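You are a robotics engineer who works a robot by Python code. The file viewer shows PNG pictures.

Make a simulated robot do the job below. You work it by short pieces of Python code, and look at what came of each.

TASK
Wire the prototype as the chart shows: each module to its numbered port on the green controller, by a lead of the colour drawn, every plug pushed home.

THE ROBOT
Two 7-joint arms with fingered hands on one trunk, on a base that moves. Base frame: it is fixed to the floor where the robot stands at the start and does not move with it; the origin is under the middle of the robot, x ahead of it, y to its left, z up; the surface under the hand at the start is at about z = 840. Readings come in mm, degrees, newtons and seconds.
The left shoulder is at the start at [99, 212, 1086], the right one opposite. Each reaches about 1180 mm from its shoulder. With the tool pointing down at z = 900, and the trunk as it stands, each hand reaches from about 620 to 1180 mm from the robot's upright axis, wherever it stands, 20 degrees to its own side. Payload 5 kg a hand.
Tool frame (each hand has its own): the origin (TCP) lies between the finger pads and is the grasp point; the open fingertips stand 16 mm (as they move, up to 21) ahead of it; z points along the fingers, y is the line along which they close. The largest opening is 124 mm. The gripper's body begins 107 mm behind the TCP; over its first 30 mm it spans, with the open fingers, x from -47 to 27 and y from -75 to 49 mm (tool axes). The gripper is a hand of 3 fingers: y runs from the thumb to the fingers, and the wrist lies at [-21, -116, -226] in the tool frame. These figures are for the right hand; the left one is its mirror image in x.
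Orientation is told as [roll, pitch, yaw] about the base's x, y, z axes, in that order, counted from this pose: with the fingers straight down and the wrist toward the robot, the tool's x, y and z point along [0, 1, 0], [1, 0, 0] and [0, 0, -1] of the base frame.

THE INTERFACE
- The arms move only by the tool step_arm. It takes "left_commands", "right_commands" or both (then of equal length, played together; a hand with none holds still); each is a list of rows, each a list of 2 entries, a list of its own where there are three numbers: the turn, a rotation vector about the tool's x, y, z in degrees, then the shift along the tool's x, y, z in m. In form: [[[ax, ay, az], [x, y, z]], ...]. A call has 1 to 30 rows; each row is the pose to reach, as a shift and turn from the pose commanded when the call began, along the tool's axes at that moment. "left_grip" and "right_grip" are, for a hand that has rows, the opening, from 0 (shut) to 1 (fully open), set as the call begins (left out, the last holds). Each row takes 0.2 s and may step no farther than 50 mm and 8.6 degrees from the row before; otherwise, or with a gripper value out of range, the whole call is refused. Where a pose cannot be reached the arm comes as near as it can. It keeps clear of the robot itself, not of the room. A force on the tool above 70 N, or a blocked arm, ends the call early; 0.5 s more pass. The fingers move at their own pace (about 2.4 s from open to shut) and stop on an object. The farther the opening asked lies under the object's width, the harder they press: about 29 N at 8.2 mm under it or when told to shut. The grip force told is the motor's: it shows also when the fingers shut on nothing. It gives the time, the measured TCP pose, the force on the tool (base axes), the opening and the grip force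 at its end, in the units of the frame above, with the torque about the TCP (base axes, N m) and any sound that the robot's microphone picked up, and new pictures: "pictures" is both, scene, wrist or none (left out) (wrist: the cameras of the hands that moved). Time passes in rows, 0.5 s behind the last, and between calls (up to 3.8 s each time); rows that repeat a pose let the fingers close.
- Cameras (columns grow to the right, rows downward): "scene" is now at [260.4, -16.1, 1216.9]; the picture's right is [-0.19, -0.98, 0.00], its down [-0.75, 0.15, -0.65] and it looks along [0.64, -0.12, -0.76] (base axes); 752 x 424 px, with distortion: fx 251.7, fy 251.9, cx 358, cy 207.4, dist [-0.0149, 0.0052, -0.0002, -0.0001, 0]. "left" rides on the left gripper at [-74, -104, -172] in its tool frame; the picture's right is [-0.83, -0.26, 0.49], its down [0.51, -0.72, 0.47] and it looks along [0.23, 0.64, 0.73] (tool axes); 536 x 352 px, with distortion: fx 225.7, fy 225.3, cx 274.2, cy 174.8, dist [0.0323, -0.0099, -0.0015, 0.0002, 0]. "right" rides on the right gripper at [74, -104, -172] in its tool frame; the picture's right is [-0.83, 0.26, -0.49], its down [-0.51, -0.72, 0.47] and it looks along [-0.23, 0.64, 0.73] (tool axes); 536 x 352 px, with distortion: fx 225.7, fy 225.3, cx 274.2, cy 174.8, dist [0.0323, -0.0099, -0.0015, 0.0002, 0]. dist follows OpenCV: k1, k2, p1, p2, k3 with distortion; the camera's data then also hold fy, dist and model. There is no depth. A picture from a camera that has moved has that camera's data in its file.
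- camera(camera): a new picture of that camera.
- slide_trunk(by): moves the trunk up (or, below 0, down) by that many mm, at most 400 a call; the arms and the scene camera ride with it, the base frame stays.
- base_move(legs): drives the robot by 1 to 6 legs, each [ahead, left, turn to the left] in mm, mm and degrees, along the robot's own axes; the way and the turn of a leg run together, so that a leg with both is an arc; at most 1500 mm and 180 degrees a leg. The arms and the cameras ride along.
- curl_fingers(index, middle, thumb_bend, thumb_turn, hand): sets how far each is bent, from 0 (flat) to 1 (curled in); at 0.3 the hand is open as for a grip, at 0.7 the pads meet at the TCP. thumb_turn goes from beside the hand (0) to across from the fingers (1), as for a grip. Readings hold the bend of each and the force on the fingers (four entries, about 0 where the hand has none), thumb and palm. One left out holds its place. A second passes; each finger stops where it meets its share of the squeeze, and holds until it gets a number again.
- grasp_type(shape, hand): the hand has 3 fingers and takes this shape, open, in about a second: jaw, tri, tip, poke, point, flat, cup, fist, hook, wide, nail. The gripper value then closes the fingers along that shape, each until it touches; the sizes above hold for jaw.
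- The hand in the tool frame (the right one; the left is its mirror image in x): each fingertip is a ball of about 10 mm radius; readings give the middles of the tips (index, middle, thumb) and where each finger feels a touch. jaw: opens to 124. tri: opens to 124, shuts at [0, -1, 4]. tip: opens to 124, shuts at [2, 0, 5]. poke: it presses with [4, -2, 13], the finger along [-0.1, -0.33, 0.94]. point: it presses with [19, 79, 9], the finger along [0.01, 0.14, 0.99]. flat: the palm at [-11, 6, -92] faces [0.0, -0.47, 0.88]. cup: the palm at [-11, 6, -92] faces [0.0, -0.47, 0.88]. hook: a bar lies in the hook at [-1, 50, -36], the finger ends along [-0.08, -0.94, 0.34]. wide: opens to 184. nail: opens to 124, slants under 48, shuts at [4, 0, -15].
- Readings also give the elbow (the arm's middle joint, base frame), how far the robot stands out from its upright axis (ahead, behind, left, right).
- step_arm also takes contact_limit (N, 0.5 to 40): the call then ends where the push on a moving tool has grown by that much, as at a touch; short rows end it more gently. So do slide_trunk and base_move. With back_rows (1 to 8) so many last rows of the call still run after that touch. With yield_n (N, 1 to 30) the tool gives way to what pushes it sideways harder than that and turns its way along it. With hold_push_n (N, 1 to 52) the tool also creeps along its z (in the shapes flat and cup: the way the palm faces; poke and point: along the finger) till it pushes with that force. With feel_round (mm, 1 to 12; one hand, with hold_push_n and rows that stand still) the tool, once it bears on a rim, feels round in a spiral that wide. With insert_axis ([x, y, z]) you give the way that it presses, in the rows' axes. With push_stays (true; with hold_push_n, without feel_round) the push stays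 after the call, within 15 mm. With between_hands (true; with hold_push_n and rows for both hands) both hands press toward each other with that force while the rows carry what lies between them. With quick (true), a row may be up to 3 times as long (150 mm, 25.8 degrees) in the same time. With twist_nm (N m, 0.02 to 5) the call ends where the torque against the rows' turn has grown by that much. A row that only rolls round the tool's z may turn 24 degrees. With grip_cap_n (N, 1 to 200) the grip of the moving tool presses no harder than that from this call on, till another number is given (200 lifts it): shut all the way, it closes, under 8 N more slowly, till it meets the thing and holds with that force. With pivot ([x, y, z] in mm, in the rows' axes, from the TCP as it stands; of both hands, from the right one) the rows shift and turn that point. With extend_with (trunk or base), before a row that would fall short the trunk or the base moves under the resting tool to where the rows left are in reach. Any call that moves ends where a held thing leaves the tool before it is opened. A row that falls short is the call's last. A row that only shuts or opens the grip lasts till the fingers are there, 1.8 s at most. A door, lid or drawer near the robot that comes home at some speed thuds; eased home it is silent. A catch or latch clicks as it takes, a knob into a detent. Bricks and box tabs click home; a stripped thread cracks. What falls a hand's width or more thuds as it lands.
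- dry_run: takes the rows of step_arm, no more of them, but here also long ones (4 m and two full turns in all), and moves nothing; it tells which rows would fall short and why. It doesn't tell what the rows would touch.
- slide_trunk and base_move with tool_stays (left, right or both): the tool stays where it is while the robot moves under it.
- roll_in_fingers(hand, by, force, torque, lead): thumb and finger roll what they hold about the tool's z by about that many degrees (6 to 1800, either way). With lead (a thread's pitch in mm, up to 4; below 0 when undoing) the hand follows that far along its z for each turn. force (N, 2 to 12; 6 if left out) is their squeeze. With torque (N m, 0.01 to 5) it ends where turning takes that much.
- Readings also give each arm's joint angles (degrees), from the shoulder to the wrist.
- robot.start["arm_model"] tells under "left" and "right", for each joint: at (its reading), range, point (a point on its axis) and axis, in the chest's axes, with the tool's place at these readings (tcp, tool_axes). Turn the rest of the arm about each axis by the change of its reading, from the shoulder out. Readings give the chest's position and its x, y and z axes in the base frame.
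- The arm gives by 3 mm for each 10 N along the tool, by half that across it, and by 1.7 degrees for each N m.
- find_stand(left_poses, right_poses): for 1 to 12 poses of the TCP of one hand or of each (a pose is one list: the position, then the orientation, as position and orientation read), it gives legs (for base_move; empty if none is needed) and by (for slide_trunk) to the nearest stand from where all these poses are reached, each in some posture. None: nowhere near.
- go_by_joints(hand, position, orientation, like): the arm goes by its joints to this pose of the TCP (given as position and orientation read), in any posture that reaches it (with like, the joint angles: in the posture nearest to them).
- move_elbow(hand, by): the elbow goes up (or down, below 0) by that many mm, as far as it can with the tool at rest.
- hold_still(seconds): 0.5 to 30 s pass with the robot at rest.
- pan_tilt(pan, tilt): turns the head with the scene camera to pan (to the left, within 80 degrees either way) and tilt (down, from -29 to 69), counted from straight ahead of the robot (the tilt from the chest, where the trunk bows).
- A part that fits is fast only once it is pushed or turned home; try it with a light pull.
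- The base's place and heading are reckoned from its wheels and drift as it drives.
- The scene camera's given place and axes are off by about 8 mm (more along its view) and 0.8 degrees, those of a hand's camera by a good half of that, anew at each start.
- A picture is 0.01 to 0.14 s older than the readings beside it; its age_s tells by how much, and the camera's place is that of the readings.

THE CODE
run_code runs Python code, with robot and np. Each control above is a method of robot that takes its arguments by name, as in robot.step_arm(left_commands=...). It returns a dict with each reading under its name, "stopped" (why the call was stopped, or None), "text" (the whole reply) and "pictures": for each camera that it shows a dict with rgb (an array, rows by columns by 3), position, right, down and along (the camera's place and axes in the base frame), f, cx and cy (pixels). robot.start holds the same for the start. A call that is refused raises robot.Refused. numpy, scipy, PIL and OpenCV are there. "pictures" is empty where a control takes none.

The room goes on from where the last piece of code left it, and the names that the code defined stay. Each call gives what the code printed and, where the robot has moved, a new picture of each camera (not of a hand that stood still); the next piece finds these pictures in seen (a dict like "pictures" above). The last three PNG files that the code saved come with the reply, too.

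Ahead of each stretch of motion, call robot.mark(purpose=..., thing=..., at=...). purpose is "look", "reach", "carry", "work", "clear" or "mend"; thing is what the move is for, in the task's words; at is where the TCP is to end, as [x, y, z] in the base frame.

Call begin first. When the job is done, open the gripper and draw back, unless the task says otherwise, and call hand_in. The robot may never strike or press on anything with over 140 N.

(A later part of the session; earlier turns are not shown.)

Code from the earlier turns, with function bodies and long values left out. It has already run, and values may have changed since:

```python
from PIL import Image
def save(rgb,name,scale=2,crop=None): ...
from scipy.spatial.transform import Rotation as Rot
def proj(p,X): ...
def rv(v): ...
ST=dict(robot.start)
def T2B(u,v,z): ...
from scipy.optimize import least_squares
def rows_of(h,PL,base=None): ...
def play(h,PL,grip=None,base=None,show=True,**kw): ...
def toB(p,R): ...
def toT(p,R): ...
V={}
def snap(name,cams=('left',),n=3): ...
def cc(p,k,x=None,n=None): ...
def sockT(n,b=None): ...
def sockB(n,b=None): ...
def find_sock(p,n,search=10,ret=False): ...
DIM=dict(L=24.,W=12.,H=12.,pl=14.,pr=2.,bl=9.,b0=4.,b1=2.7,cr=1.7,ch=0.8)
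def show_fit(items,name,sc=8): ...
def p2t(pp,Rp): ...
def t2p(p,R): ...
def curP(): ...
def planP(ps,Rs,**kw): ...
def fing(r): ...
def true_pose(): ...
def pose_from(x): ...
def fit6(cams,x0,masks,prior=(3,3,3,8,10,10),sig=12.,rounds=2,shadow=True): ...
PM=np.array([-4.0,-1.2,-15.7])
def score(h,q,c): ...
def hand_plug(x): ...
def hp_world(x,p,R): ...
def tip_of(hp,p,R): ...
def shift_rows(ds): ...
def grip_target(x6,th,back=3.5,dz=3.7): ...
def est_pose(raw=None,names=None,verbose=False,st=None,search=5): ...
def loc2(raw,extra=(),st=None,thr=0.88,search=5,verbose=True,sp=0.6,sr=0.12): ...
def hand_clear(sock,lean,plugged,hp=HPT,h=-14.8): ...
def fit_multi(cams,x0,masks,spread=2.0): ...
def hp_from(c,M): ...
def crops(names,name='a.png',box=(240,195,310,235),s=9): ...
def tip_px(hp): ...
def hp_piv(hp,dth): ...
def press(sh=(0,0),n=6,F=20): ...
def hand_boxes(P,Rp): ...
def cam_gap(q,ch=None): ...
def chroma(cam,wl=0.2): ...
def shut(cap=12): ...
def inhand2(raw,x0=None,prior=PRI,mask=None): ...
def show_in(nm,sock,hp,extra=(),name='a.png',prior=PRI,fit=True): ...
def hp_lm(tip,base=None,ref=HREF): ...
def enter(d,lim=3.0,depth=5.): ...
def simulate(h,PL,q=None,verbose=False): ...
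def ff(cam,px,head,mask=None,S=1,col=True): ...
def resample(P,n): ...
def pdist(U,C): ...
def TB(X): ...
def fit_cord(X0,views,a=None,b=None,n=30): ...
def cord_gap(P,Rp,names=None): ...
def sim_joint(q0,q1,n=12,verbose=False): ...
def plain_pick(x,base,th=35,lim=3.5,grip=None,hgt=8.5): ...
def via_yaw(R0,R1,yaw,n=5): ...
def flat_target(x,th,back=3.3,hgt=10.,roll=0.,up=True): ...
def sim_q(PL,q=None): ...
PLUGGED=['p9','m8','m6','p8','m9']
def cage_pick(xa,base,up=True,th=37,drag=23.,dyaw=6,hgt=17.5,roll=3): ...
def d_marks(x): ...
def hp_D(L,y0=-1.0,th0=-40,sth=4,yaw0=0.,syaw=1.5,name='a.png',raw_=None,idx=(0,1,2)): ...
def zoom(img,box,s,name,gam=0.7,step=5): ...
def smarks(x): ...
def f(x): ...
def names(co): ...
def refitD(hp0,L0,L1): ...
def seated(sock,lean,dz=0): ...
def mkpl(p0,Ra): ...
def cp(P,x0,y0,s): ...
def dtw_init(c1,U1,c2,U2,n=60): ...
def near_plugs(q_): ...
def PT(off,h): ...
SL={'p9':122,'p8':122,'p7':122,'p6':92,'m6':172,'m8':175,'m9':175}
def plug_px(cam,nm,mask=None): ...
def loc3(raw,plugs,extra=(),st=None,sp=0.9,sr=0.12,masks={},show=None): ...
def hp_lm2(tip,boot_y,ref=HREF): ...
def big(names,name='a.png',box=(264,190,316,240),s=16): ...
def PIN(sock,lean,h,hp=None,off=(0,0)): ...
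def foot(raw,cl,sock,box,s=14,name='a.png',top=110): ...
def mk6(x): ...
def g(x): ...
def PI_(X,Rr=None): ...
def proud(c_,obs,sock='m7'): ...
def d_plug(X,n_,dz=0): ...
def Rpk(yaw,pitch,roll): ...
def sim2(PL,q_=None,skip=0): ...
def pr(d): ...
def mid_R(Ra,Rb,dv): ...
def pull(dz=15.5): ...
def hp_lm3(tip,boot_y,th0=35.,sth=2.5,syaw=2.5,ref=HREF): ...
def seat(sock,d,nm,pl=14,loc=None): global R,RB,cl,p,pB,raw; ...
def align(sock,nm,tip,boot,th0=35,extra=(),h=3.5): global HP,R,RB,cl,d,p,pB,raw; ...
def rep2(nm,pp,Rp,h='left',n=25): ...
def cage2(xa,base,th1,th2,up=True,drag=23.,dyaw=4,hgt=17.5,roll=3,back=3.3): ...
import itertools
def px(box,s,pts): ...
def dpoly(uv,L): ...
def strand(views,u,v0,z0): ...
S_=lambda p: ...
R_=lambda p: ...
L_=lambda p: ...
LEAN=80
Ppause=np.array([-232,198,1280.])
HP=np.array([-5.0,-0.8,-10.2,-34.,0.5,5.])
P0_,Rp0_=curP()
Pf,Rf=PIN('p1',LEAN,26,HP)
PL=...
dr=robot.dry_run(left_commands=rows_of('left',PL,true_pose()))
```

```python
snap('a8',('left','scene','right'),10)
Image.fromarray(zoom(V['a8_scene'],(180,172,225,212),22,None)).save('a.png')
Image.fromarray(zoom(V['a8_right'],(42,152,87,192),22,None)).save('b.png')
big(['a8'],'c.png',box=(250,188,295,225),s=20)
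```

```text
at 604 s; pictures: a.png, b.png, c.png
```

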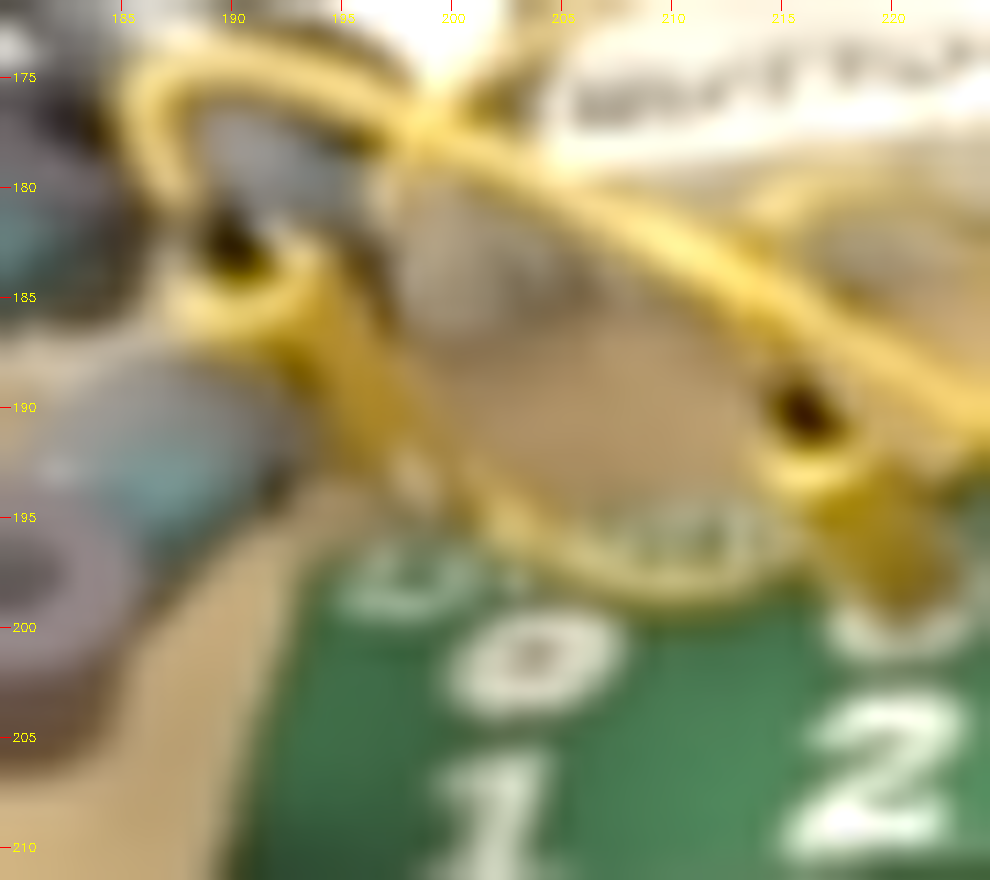

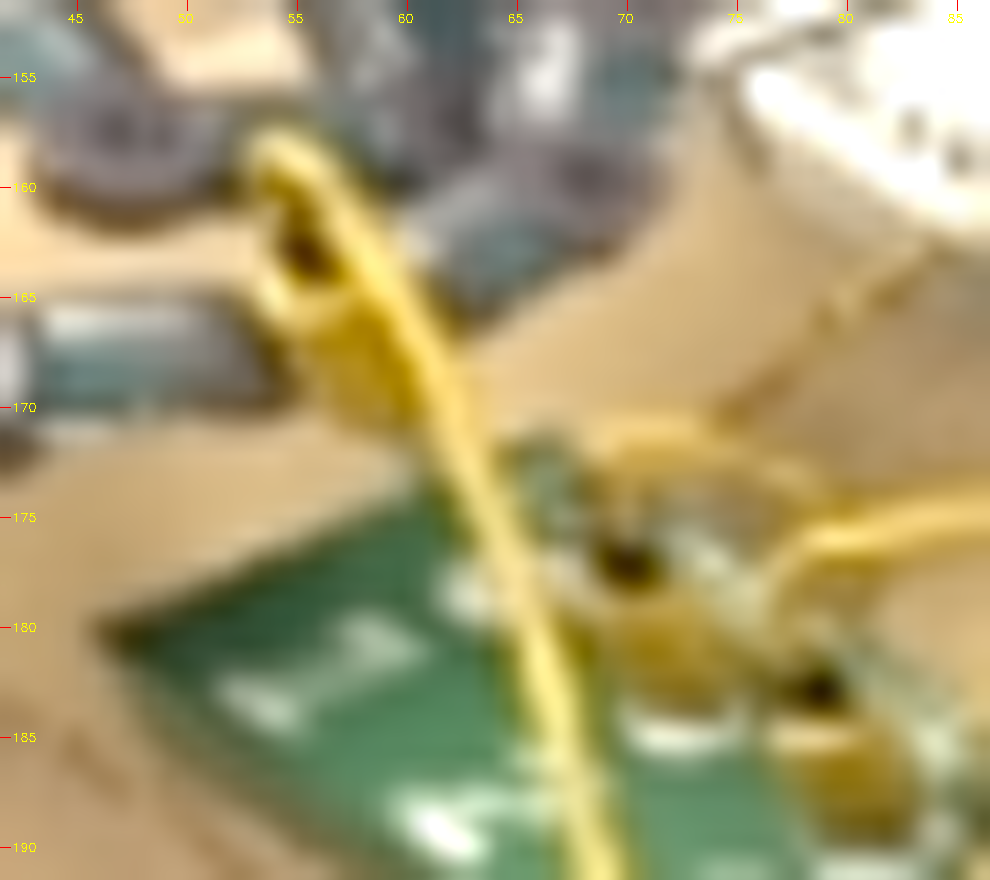

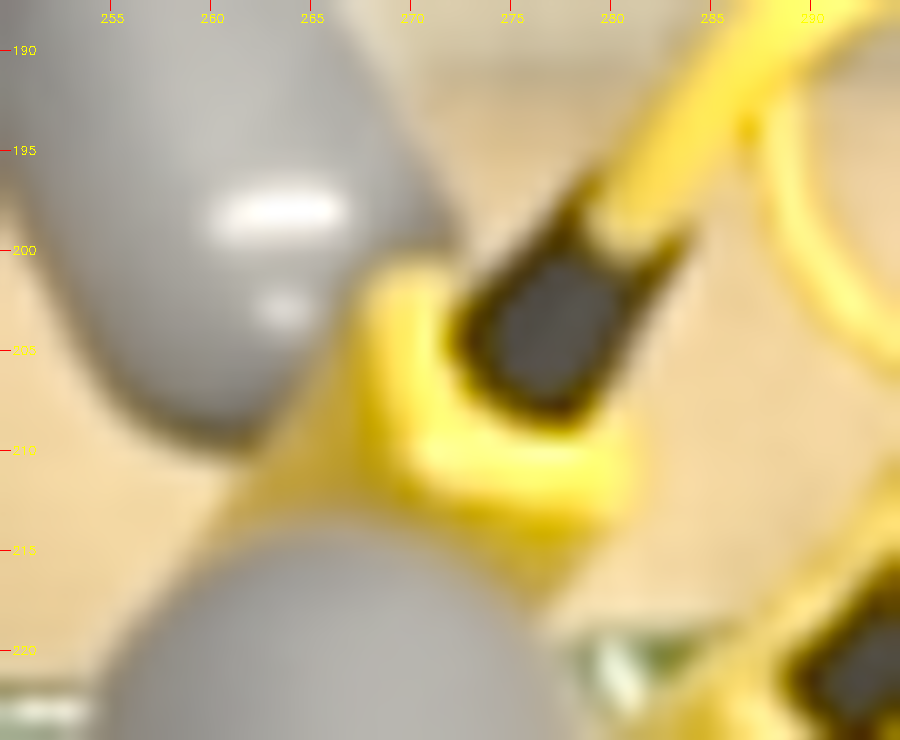

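```python
raw=V['a8_left']
pB,RB,cl=loc3(raw,['p3','p5','m4','p6'],show='a.png'); p,R=toT(pB,RB)
print(t2p(p,R)[0],curP()[0],(tip_of(HP,p,R)-sockT('p1')).round(1))
cs=cc(V['a8_scene'],'scene'); cr_=cc(V['a8_right'],'right')
print(find_sock(cs,'p1',5),proj(cs,[sockB('p1')]))
for nm in ('p2','p3','p4','p5'): print(nm,proj(cs,[T2B(*(sockT(nm)+[0,0,30.2]))]).round(1),proj(cr_,[T2B(*(sockT(nm)+[0,0,30.2]))]).round(1),proj(cl,[T2B(*(sockT(nm)+[0,0,30.2]))]).round(1))
c_,M_=hp_world(HP,pB,RB)
for c in (cs,cr_,cl): print(proj(c,[c_-17.6*M_[:,0],c_+20*M_[:,0],c_+27.4*M_[:,0]]).round(1).tolist())
show_fit([(cs,c_,M_,DIM),(cr_,c_,M_,DIM),(cl,c_,M_,DIM)],'b.png')
```

```text
n [-0.87  0.59  0.08 -0.08 -0.05  0.14] {'p3': [0.2, 0.3], 'p5': [0.3, 0.1], 'm4': [-0.2, 0.2], 'p6': [-0.0, -1.5]}
[ -4.51054795 166.1094002  930.3134693 ] [ -4.29910333 165.20907902 931.37056451] [-4.8  0.9 21.8]
(array([203.89862368, 201.5677678 ]), np.float32(0.88610834), array([-0.1152941 ,  0.27526271])) [[204.02621041 201.51599105]]
p2 [[215.9 190.5]] [[ 70.  177.5]] [[293.2 219.6]]
p3 [[233.4 188. ]] [[ 78.7 183.4]] [[321.6 217.2]]
p4 [[250.7 185.6]] [[ 87.6 189.4]] [[345.8 215.1]]
p5 [[267.8 183.3]] [[ 96.6 195.6]] [[366.6 213.4]]
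[[189.2, 183.1], [197.4, 194.8], [198.9, 196.9]]
[[55.1, 163.6], [59.7, 172.6], [60.6, 174.3]]
[[276.1, 202.7], [259.4, 227.6], [256.5, 231.9]]
at 604 s; pictures: a.png, b.png
```

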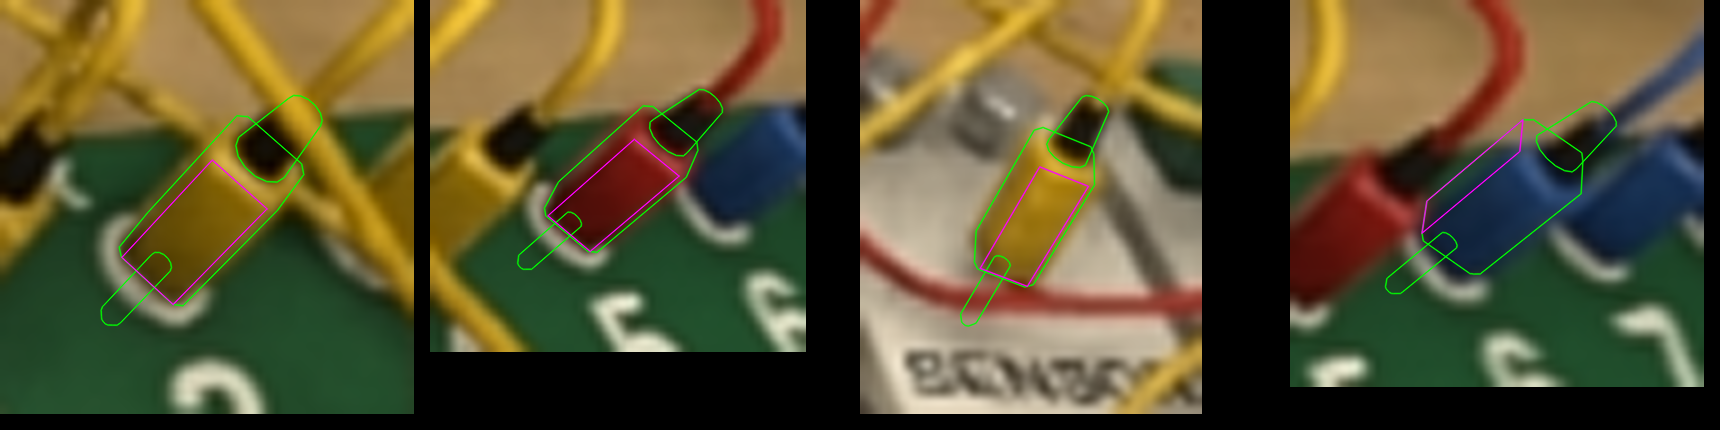

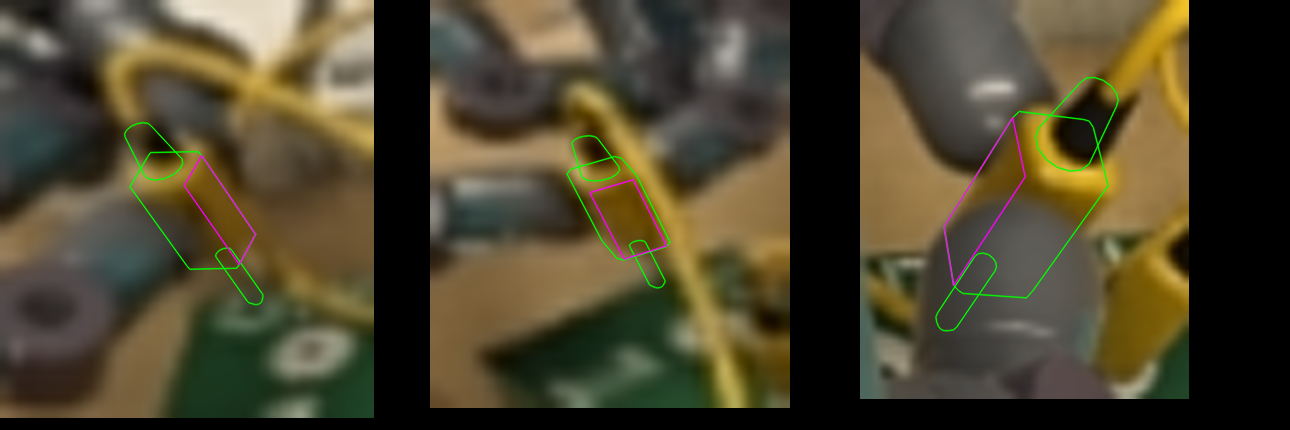

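```python
def fitD(obs,x0,pB,RB,cl,L,sth=4):
    def f(x):
        c_,M_=hp_world(x,pB,RB); r=[]
        for c,al,uv,s in obs: r+=list((proj(c,[c_+al*M_[:,0]])[0]-uv)/s)
        mk=pB+d_marks(x)@RB.T; r+=list(((proj(cl,mk[:len(L)])-np.array(L))/0.5).ravel())
        return np.r_[r,(x[1]-x0[1])/1.0,(x[3]-x0[3])/sth,(x[4]-x0[4])/3,(x[5]-x0[5])/4]
    s=least_squares(f,x0); x=s.x; c_,M_=hand_plug(x); print(x.round(1),s.fun.round(1),'along',((c_-PM)@M_).round(1)); return x
L=[(280.8,197.8),(269.6,211.2),(280.8,212.5),(268.3,201.4)]
HP2=fitD([(cs,-17.6,np.array([189.9,182.6]),0.3),(cr_,-17.6,np.array([55.6,163.1]),0.3),(cs,18,np.array([198.5,193.6]),0.7)],HP,pB,RB,cl,L)
c_,M_=hp_world(HP2,pB,RB); show_fit([(cs,c_,M_,DIM),(cr_,c_,M_,DIM),(cl,c_,M_,DIM)],'b.png')
print((tip_of(HP2,p,R)-sockT('p1')).round(1),hp_world(HP2,p,R)[1][:,0].round(3))
```

```text
[ -5.8  -0.7  -9.1 -34.2   1.1   7.1] [-0.2  1.1 -0.6  2.1 -1.3  0.7 -2.   1.7  1.1 -1.3  1.1 -0.8 -0.1 -1.3
  0.1 -0.1  0.2  0.5] along [ 2.3 -1.4 -6.4]
[-5.1 -0.5 21.8] [-0.019 -0.005 -1.   ]
at 604 s; pictures: b.png
```

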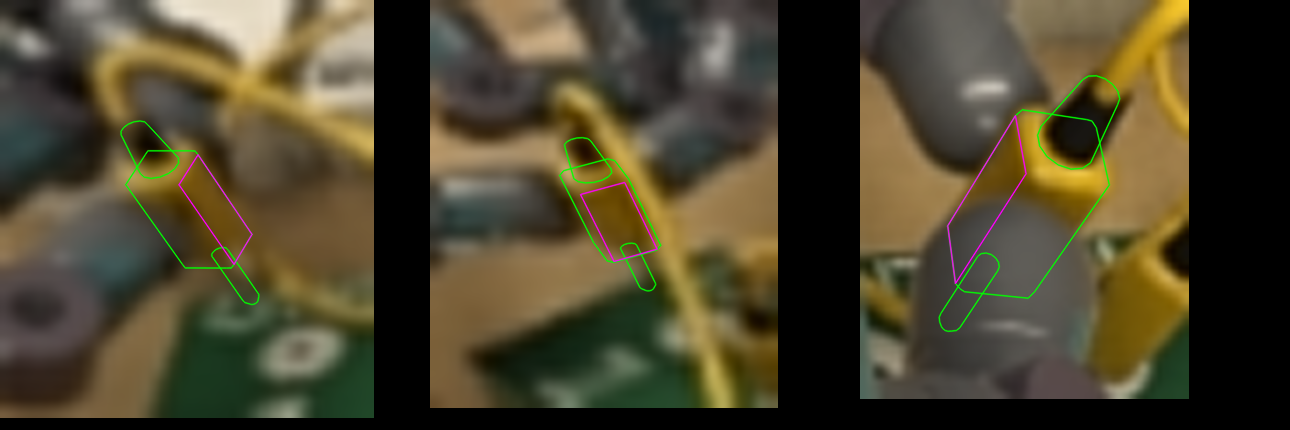

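```python
HP=HP2.copy()
P,Rp=PIN('p1',LEAN,5,HP); P0_,Rp0_=t2p(p,R); print((P-P0_).round(1),np.degrees(Rot.from_matrix(Rp@Rp0_.T).as_rotvec()).round(1))
r=play('left',planP([P0_,P+[-1,0,7],P],[Rp0_,Rp],step=10),base=(pB,RB)); fing(r)
raw=snap('a9',('left','scene','right'),10)
pB,RB,cl=loc3(raw,['p3','p5','m4']); p,R=toT(pB,RB); print((tip_of(HP,p,R)-sockT('p1')).round(1),hp_world(HP,p,R)[1][:,0].round(3))
cs=cc(V['a9_scene'],'scene'); cr_=cc(V['a9_right'],'right')
Image.fromarray(np.concatenate([zoom(V['a9_scene'],(188,182,224,212),22,None),zoom(V['a9_right'],(48,160,80,190),22,None)],1)).save('a.png')
big(['a9'],'c.png',box=(245,188,305,245),s=16)
c_,M_=hp_world(HP,pB,RB); show_fit([(cs,c_,M_,DIM),(cr_,c_,M_,DIM),(cl,c_,M_,DIM)],'b.png')
for c in (cs,cr_,cl): print(proj(c,[c_-17.6*M_[:,0],c_+20*M_[:,0],c_+27.4*M_[:,0],sockB('p1'),T2B(*(sockT('p2')+[0,0,30.2]))]).round(1).tolist())
```

```text
[  4.2   0.4 -16.8] [ 0.3 -1.1  2.3]
left t 605.8 p [847.8, -84.6, 902.1] o [-55.9, -1.2, -20.6] F [-0.8, 0.5, -0.1] w 5.6 g 7.2 q [88.7, 77.3, -76.0, 107.8, 131.2, -20.7, 7.3] elb [500.9, 445.3, 1124.6]
  | left joints allow a turn about the tool's z of: [0.0, 0.0]
   tips [[-6.0, 12.0, -14.0], [12.7, -3.1, -71.3], [-3.2, -15.0, -16.0]] ff [7.3, 0.1, 0.0, 0.0, 7.4, 0.0] T [0.0, -0.02, -0.02] {'left_touch': [[-5.2, 5.9, -13.9], None, [-3.5, -6.1, -15.8]]}
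n [-0.75  0.9  -0.   -0.06 -0.06  0.06] {'p3': [0.1, -0.3], 'p5': [0.2, -0.2], 'm4': [-0.1, 0.2]}
[ 1.2 -1.3  5.1] [ 0.002 -0.002 -1.   ]
[[194.5, 186.5], [202.3, 197.6], [203.7, 199.7], [204.1, 201.5], [215.9, 190.5]]
[[59.9, 167.1], [64.4, 175.8], [65.2, 177.4], [65.1, 178.5], [70.1, 177.5]]
[[277.3, 202.5], [260.8, 227.7], [257.9, 232.0], [255.2, 236.1], [303.6, 216.3]]
at 606 s; pictures: scene, left, a.png, c.png, b.png
```

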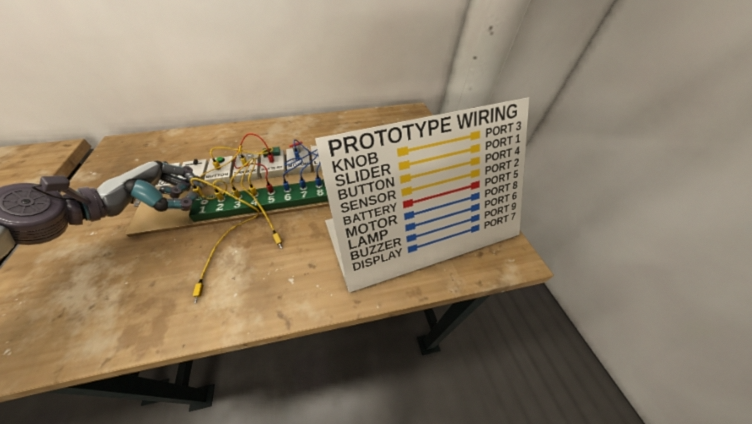

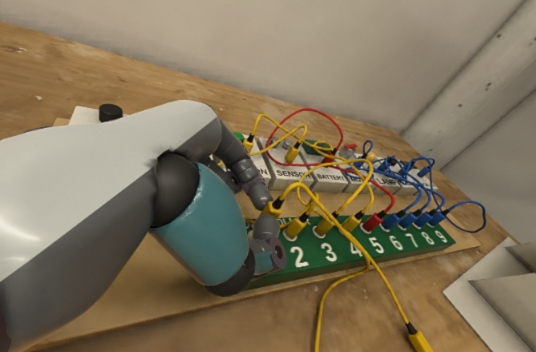

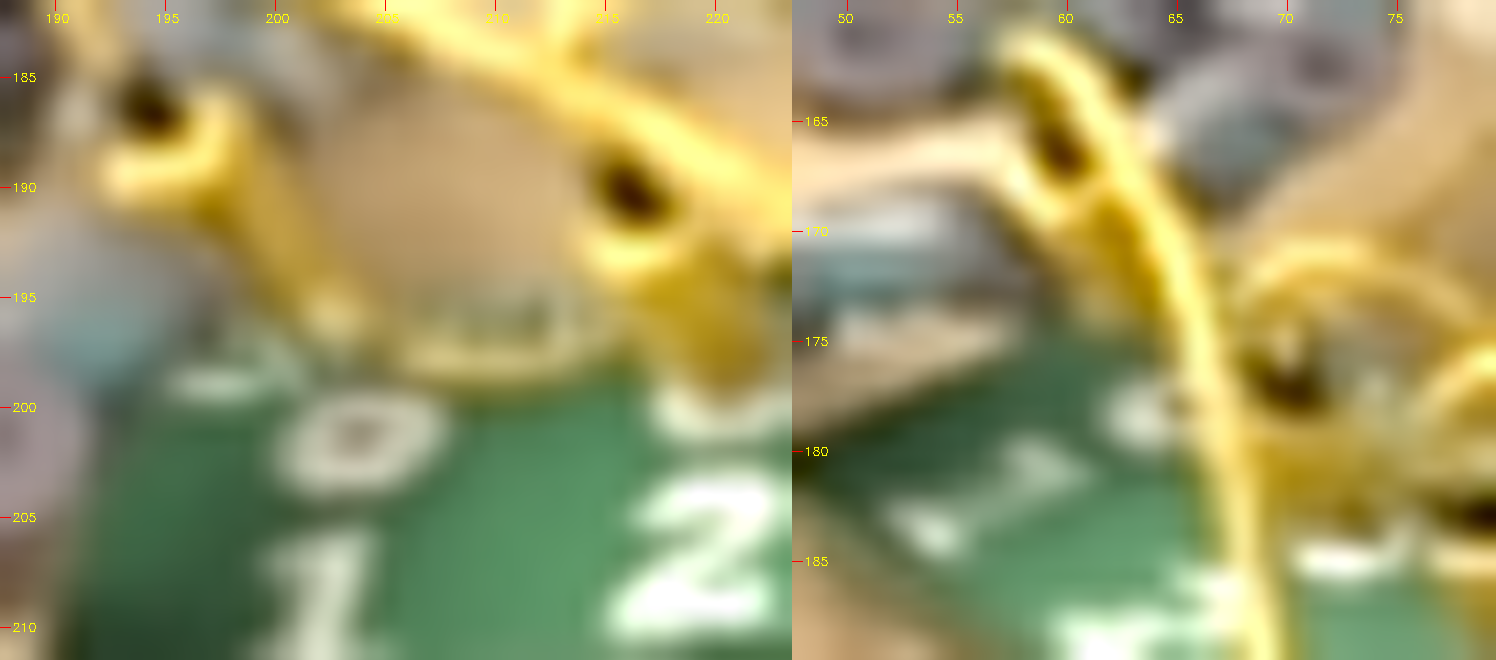

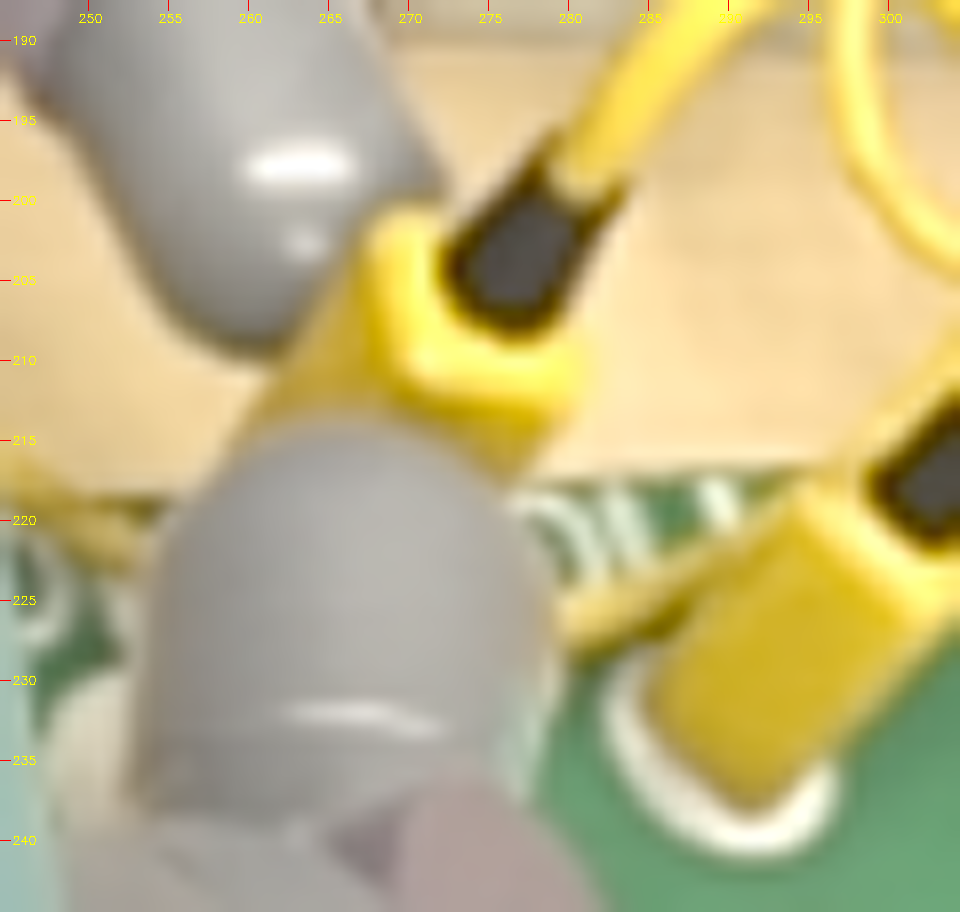

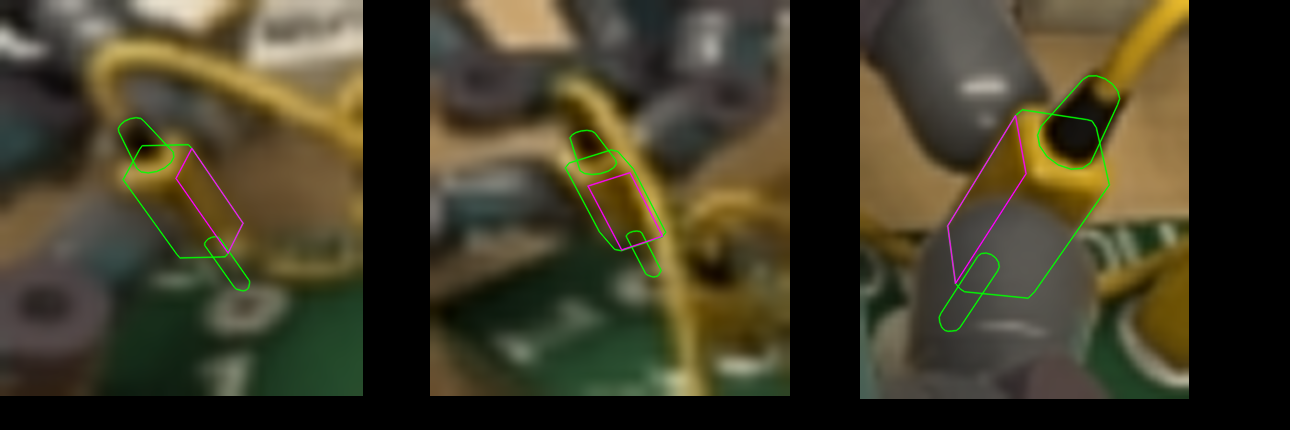

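```python
robot.mark(purpose='work',thing='yellow plug into port 1',at=[float(v) for v in np.array(ST['left_position'])+[0,0,-20]])
d=np.array([1.0,-1.8,5.1]); z0=ST['left_position'][2]
r=enter(d,lim=3,depth=4.5); print('depth',z0-ST['left_position'][2]-d[2])
raw=snap('a10',('left','scene','right'),10)
pB,RB,cl=loc3(raw,['p3','p5','m4']); p,R=toT(pB,RB); print((tip_of(HP,p,R)-sockT('p1')).round(1),hp_world(HP,p,R)[1][:,0].round(3))
cs=cc(V['a10_scene'],'scene'); cr_=cc(V['a10_right'],'right')
Image.fromarray(np.concatenate([zoom(V['a10_scene'],(188,182,224,212),22,None),zoom(V['a10_right'],(48,160,80,190),22,None)],1)).save('a.png')
big(['a9','a10'],'c.png',box=(245,188,305,245),s=12)
c_,M_=hp_world(HP,pB,RB); show_fit([(cs,c_,M_,DIM),(cr_,c_,M_,DIM),(cl,c_,M_,DIM)],'b.png')
```

```text
left t 606.8 p [847.9, -83.7, 893.8] o [-55.7, -1.3, -20.5] F [1.2, 0.1, 0.4] w 5.9 g 7.3 q [87.3, 77.0, -75.4, 107.3, 132.3, -20.5, 5.5] elb [501.9, 441.6, 1119.7]
  | left joints allow a turn about the tool's z of: [0.0, 0.0]
   tips [[-6.0, 12.0, -14.0], [12.7, -3.1, -71.3], [-3.2, -15.0, -16.0]] ff [7.6, 0.0, 0.1, 0.0, 7.6, 0.1] T [0.01, -0.01, 0.01] {'left_touch': [[-4.7, 4.7, -12.8], None, [-3.0, -5.9, -14.3]]}
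depth 3.2000000000000686
n [-0.92  0.54  0.18 -0.02 -0.06  0.07] {'p3': [0.3, -0.2], 'p5': [0.3, -0.2], 'm4': [-0.3, 0.3]}
[ 0.5 -0.  -3.3] [ 0.003 -0.001 -1.   ]
at 607 s; pictures: scene, left, a.png, c.png, b.png
```

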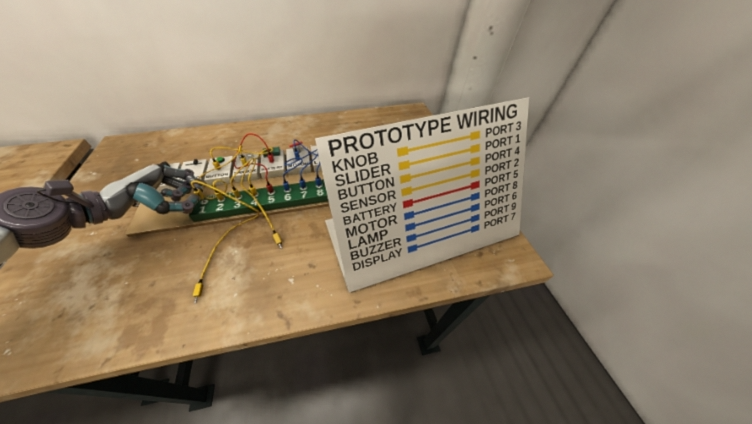

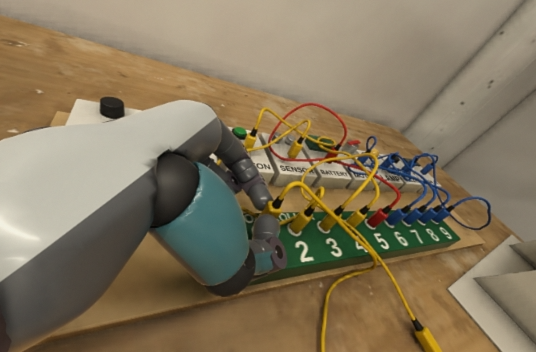

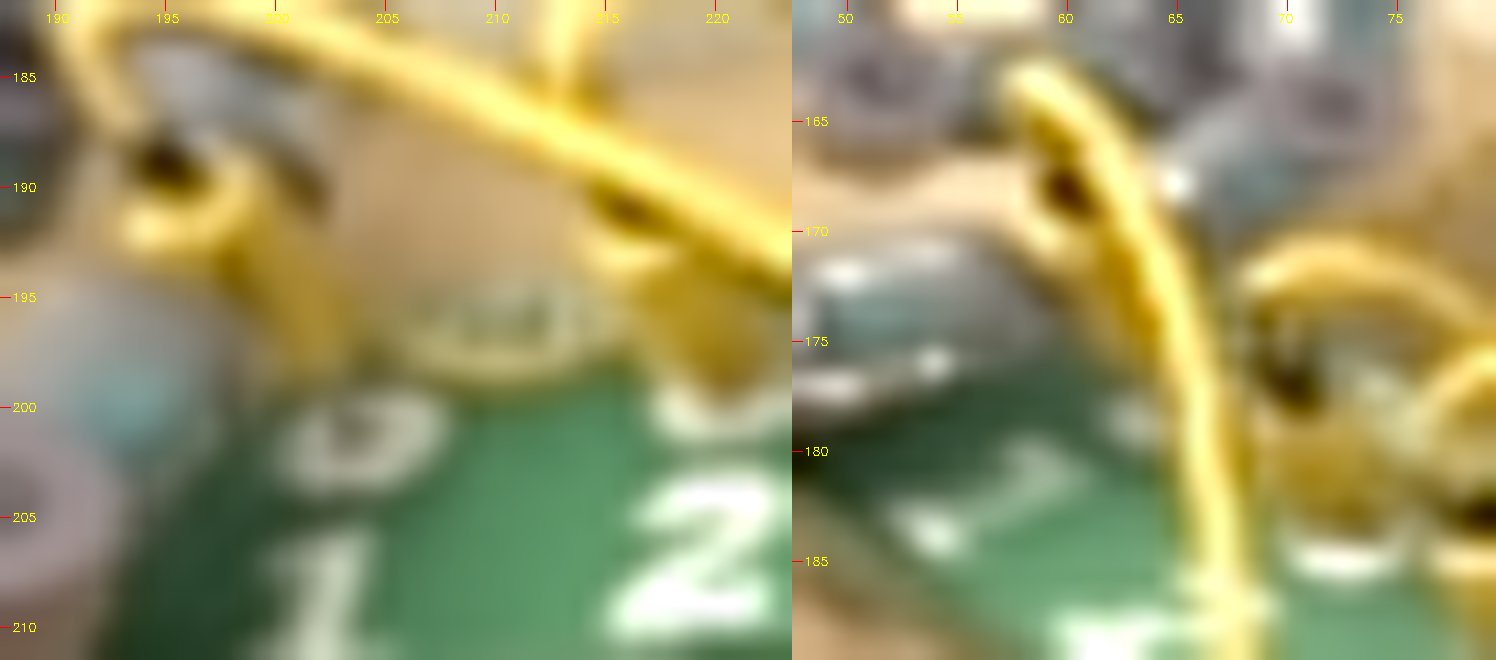

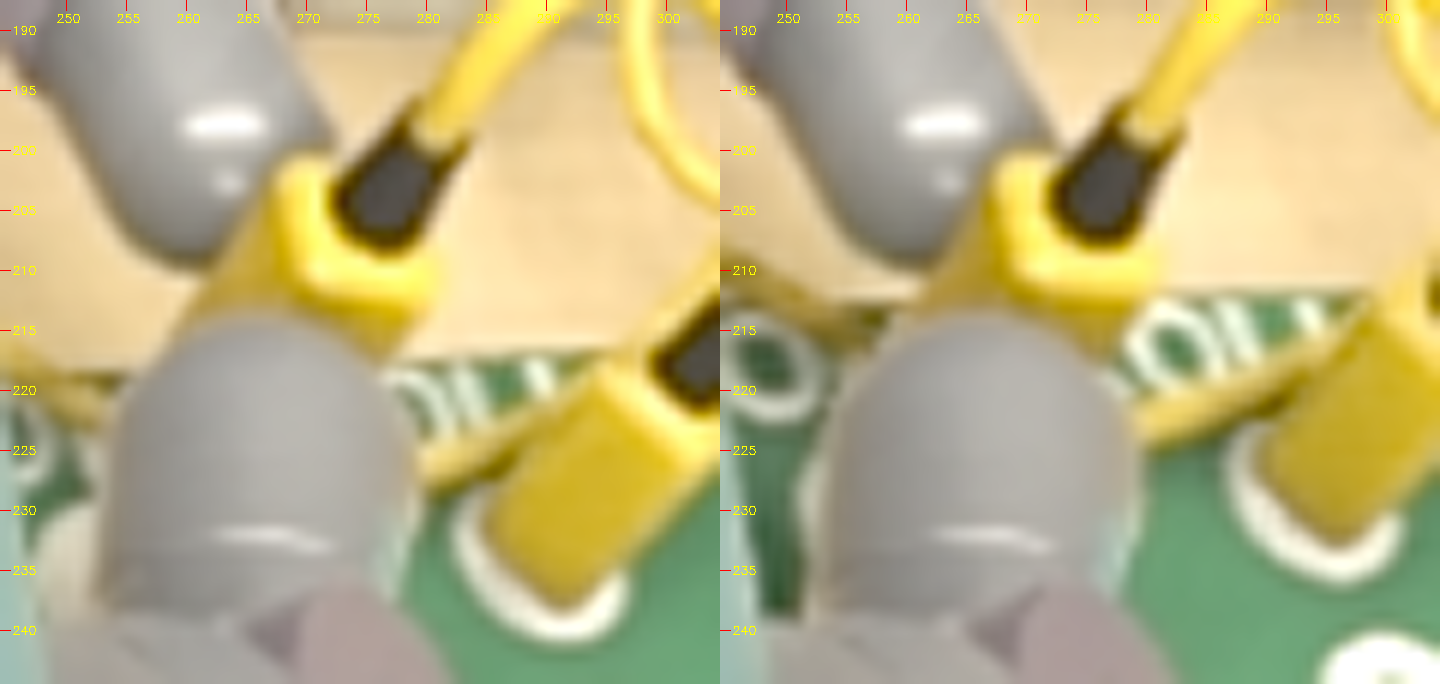

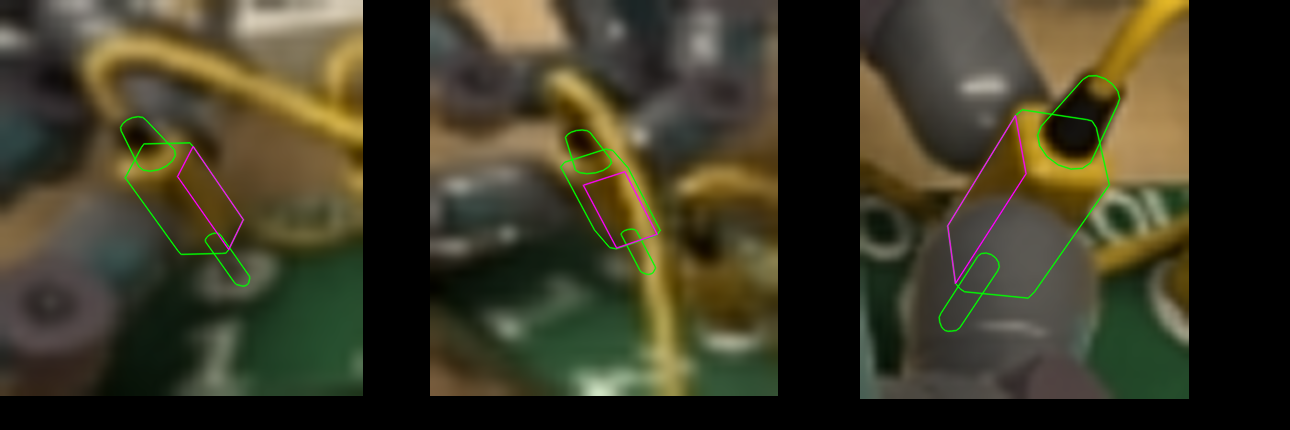

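```python
r=press([0,-0.7],n=9,F=24); raw=snap('a11',('left','scene'),4)
if 'snap' in r['text']:
    r=pull(15); raw=snap('a12',('left','scene'),4); big(['a11','a12'],'a.png',box=(245,188,315,245),s=10)
    Image.fromarray(zoom(V['a12_scene'],(180,180,230,215),20,None)).save('b.png')
else:
    big(['a11'],'a.png',box=(245,188,315,245),s=12); Image.fromarray(zoom(V['a11_scene'],(180,180,230,215),20,None)).save('b.png')
```

```text
left t 608.9 p [848.5, -81.0, 877.1] o [-55.7, -1.6, -20.6] F [-2.8, 2.7, 21.6] w 6.5 g 28.8 q [84.6, 76.2, -74.0, 106.2, 133.9, -20.0, 2.3] elb [503.3, 438.2, 1112.6]
  | left joints allow a turn about the tool's z of: [180.0, 0.0] | heard: snap
   tips [[-7.3, 11.8, -14.0], [12.6, -2.4, -71.0], [-5.3, -14.7, -17.3]] ff [27.3, 0.0, 0.0, 0.0, 31.2, 0.0] T [0.18, 0.0, -0.07] {'left_touch': [[-2.5, 4.7, -10.1], None, [-1.7, -6.3, -9.1]]}
left t 609.6 p [846.5, -82.7, 879.3] o [-55.7, -1.0, -20.5] F [-1.2, 3.6, -4.7] w 4.6 g 29.0 q [85.4, 76.5, -74.4, 106.8, 132.4, -20.1, 4.4] elb [502.3, 441.9, 1116.6]
  | left joints allow a turn about the tool's z of: [0.0, 0.0]
   tips [[-7.3, 11.8, -14.0], [12.6, -2.4, -71.0], [-3.9, -14.9, -16.0]] ff [22.9, 0.0, 0.0, 0.0, 25.3, 0.0] T [-0.02, 0.04, 0.0] {'left_touch': [[-3.1, 5.4, -9.9], None, [-1.2, -7.1, -8.5]]}
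at 610 s; pictures: scene, left, a.png, b.png
```

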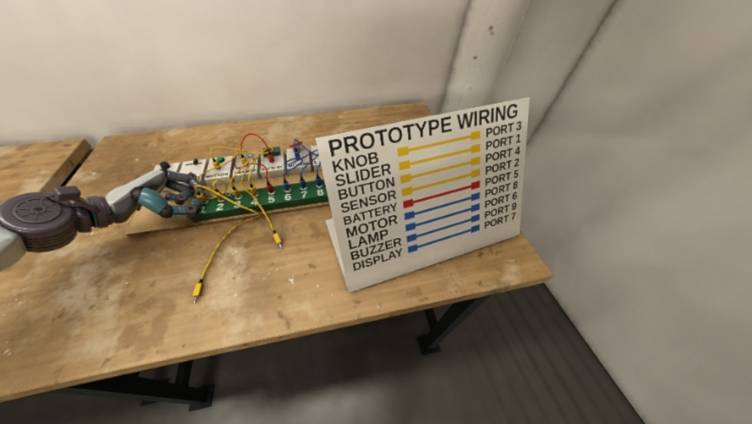

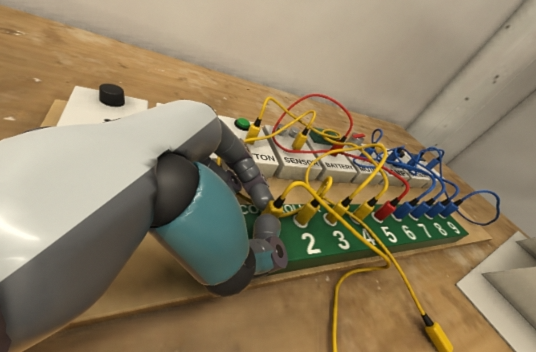

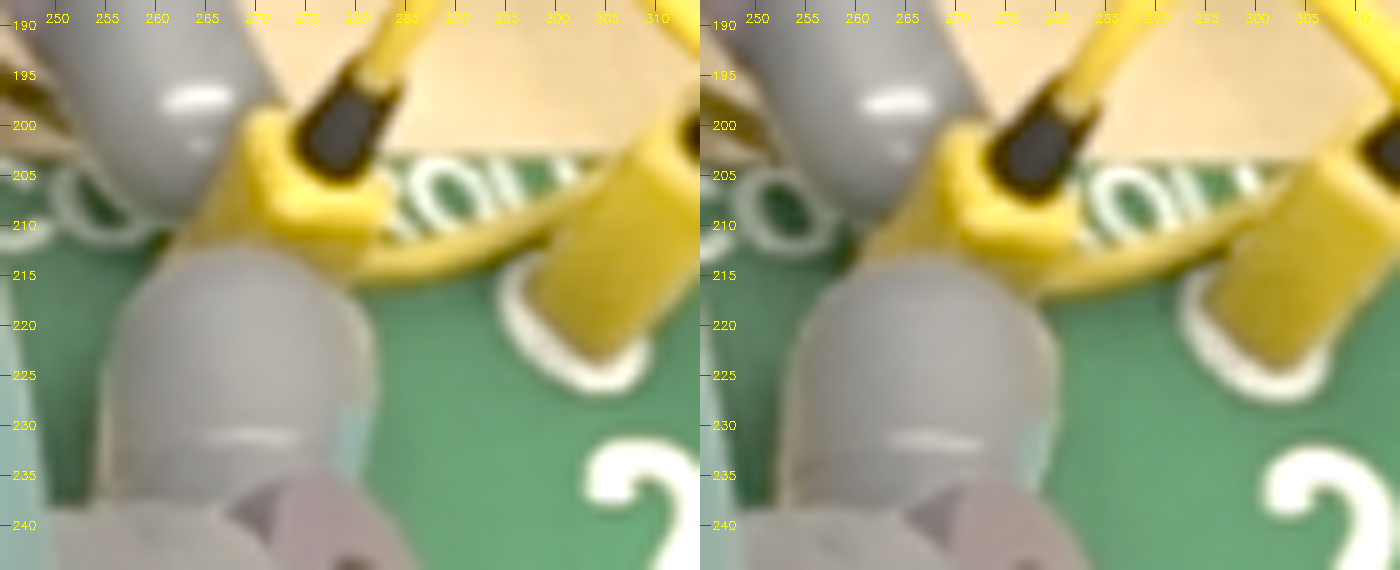

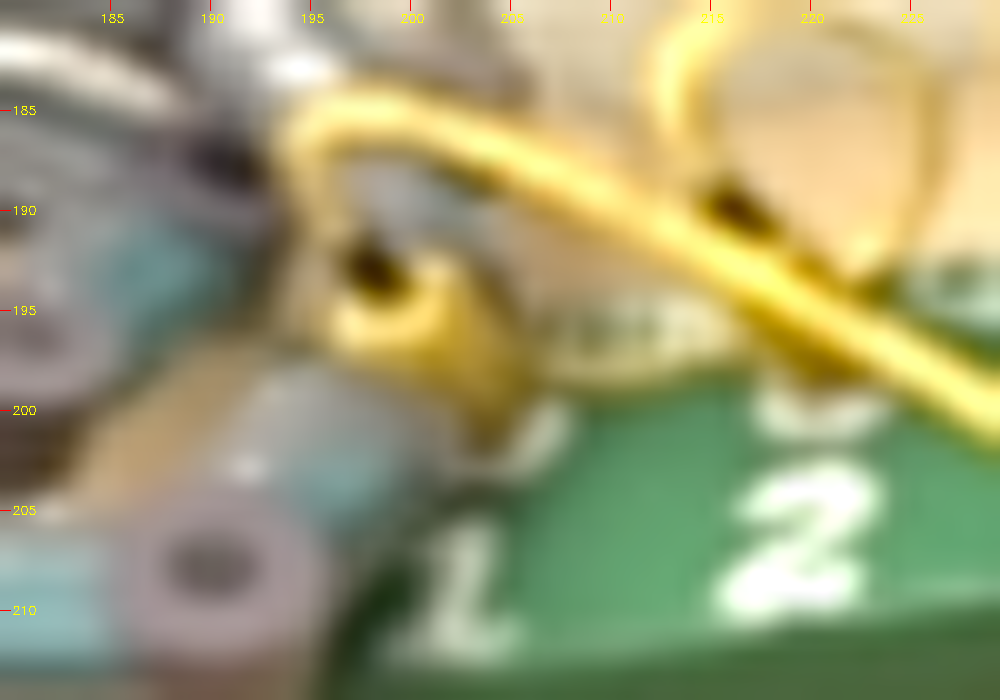

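```python
PLUGGED.append('p1'); SL['p1']=LEAN
cs=cc(V['a12_scene'],'scene')
xf=ff(cs,(197.5,290),170); print(xf)
x6=fit6([chroma(cs)],[xf[0],xf[1],847,xf[2],0,0],[None],prior=(5,5,0.7,8,5,15)); print(x6.round(1))
c_,M_=pose_from(x6); show_fit([(cs,c_,M_,DIM)],'a.png')
save(V['a12_scene']['rgb'],'b.png',6,(160,170,310,320))
xa=xf.copy()
P0_,Rp0_=curP(); P1=P0_-22*Rp0_[:,2]+[0,0,8]; P2=P0_-45*Rp0_[:,2]+[0,0,35]
P,Rp=flat_target([xa[0],xa[1],xa[2]+4],33,hgt=9); Ph=P-30*Rp[:,2]
print(P2,Ph,np.degrees(Rot.from_matrix(Rp@Rp0_.T).as_rotvec()),np.degrees(Rot.from_matrix(Rp@Rp0_.T).magnitude()))
res=[]
for dv in itertools.product((-25,0,25),repeat=3):
    PL=planP([P0_,P1,P2],[Rp0_,Rp0_],step=16,e1=False)+planP([P2,P2+[-20,20,50],Ph+[30,15,110],Ph],[Rp0_,mid_R(Rp0_,Rp,dv),Rp,Rp],ts=[0,0.45,0.9,1],step=35,astep=8.3,e0=False)
    d_=sim2(PL,skip=4); res.append((dv,d_))
for dv,d_ in sorted(res,key=lambda t:(t[1]['err']>0.002,t[1]['jump']>15,t[1]['cam']<58,t[1]['n'],-t[1]['mm']))[:6]: print(dv,end=' '); pr(d_)
```

```text
[-214.17557702  148.99919564  172.75917087]
[-214.5  148.6  847.2  171.8   -1.8   -5.1]
[  1.94139233 202.9485429  952.61119758] [-192.96310095  147.79807019  875.13746159] [ 17.8056138  -17.64692415 -85.11839682] 88.7332817588559
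(0, 0, 0) {'n': 18, 'q': [90.0, 67.0, -71.0, 108.0, 125.0, -83.0, -44.0], 'ez': 1088, 'err': 0.0, 'mm': 23, 'jump': 9, 'cam': 79, 'table': 72, 'boxes': 67, 'feat': 112, 'plugs': 40}
(0, 0, 25) {'n': 19, 'q': [91.0, 67.0, -72.0, 108.0, 125.0, -82.0, -44.0], 'ez': 1091, 'err': 0.0, 'mm': 27, 'jump': 7, 'cam': 79, 'table': 72, 'boxes': 67, 'feat': 112, 'plugs': 40}
(25, 0, 0) {'n': 20, 'q': [92.0, 67.0, -74.0, 108.0, 125.0, -82.0, -45.0], 'ez': 1096, 'err': 0.0, 'mm': 29, 'jump': 8, 'cam': 79, 'table': 72, 'boxes': 67, 'feat': 112, 'plugs': 40}
(0, 25, 25) {'n': 20, 'q': [90.0, 67.0, -72.0, 108.0, 125.0, -82.0, -44.0], 'ez': 1090, 'err': 0.0, 'mm': 26, 'jump': 11, 'cam': 79, 'table': 72, 'boxes': 67, 'feat': 112, 'plugs': 40}
(0, 25, 0) {'n': 20, 'q': [89.0, 67.0, -70.0, 108.0, 124.0, -83.0, -44.0], 'ez': 1086, 'err': 0.0, 'mm': 21, 'jump': 11, 'cam': 79, 'table': 72, 'boxes': 67, 'feat': 112, 'plugs': 40}
(0, 0, -25) {'n': 20, 'q': [89.0, 67.0, -71.0, 108.0, 124.0, -83.0, -44.0], 'ez': 1087, 'err': 0.0, 'mm': 21, 'jump': 9, 'cam': 79, 'table': 72, 'boxes': 67, 'feat': 112, 'plugs': 40}
at 610 s; pictures: a.png, b.png
```

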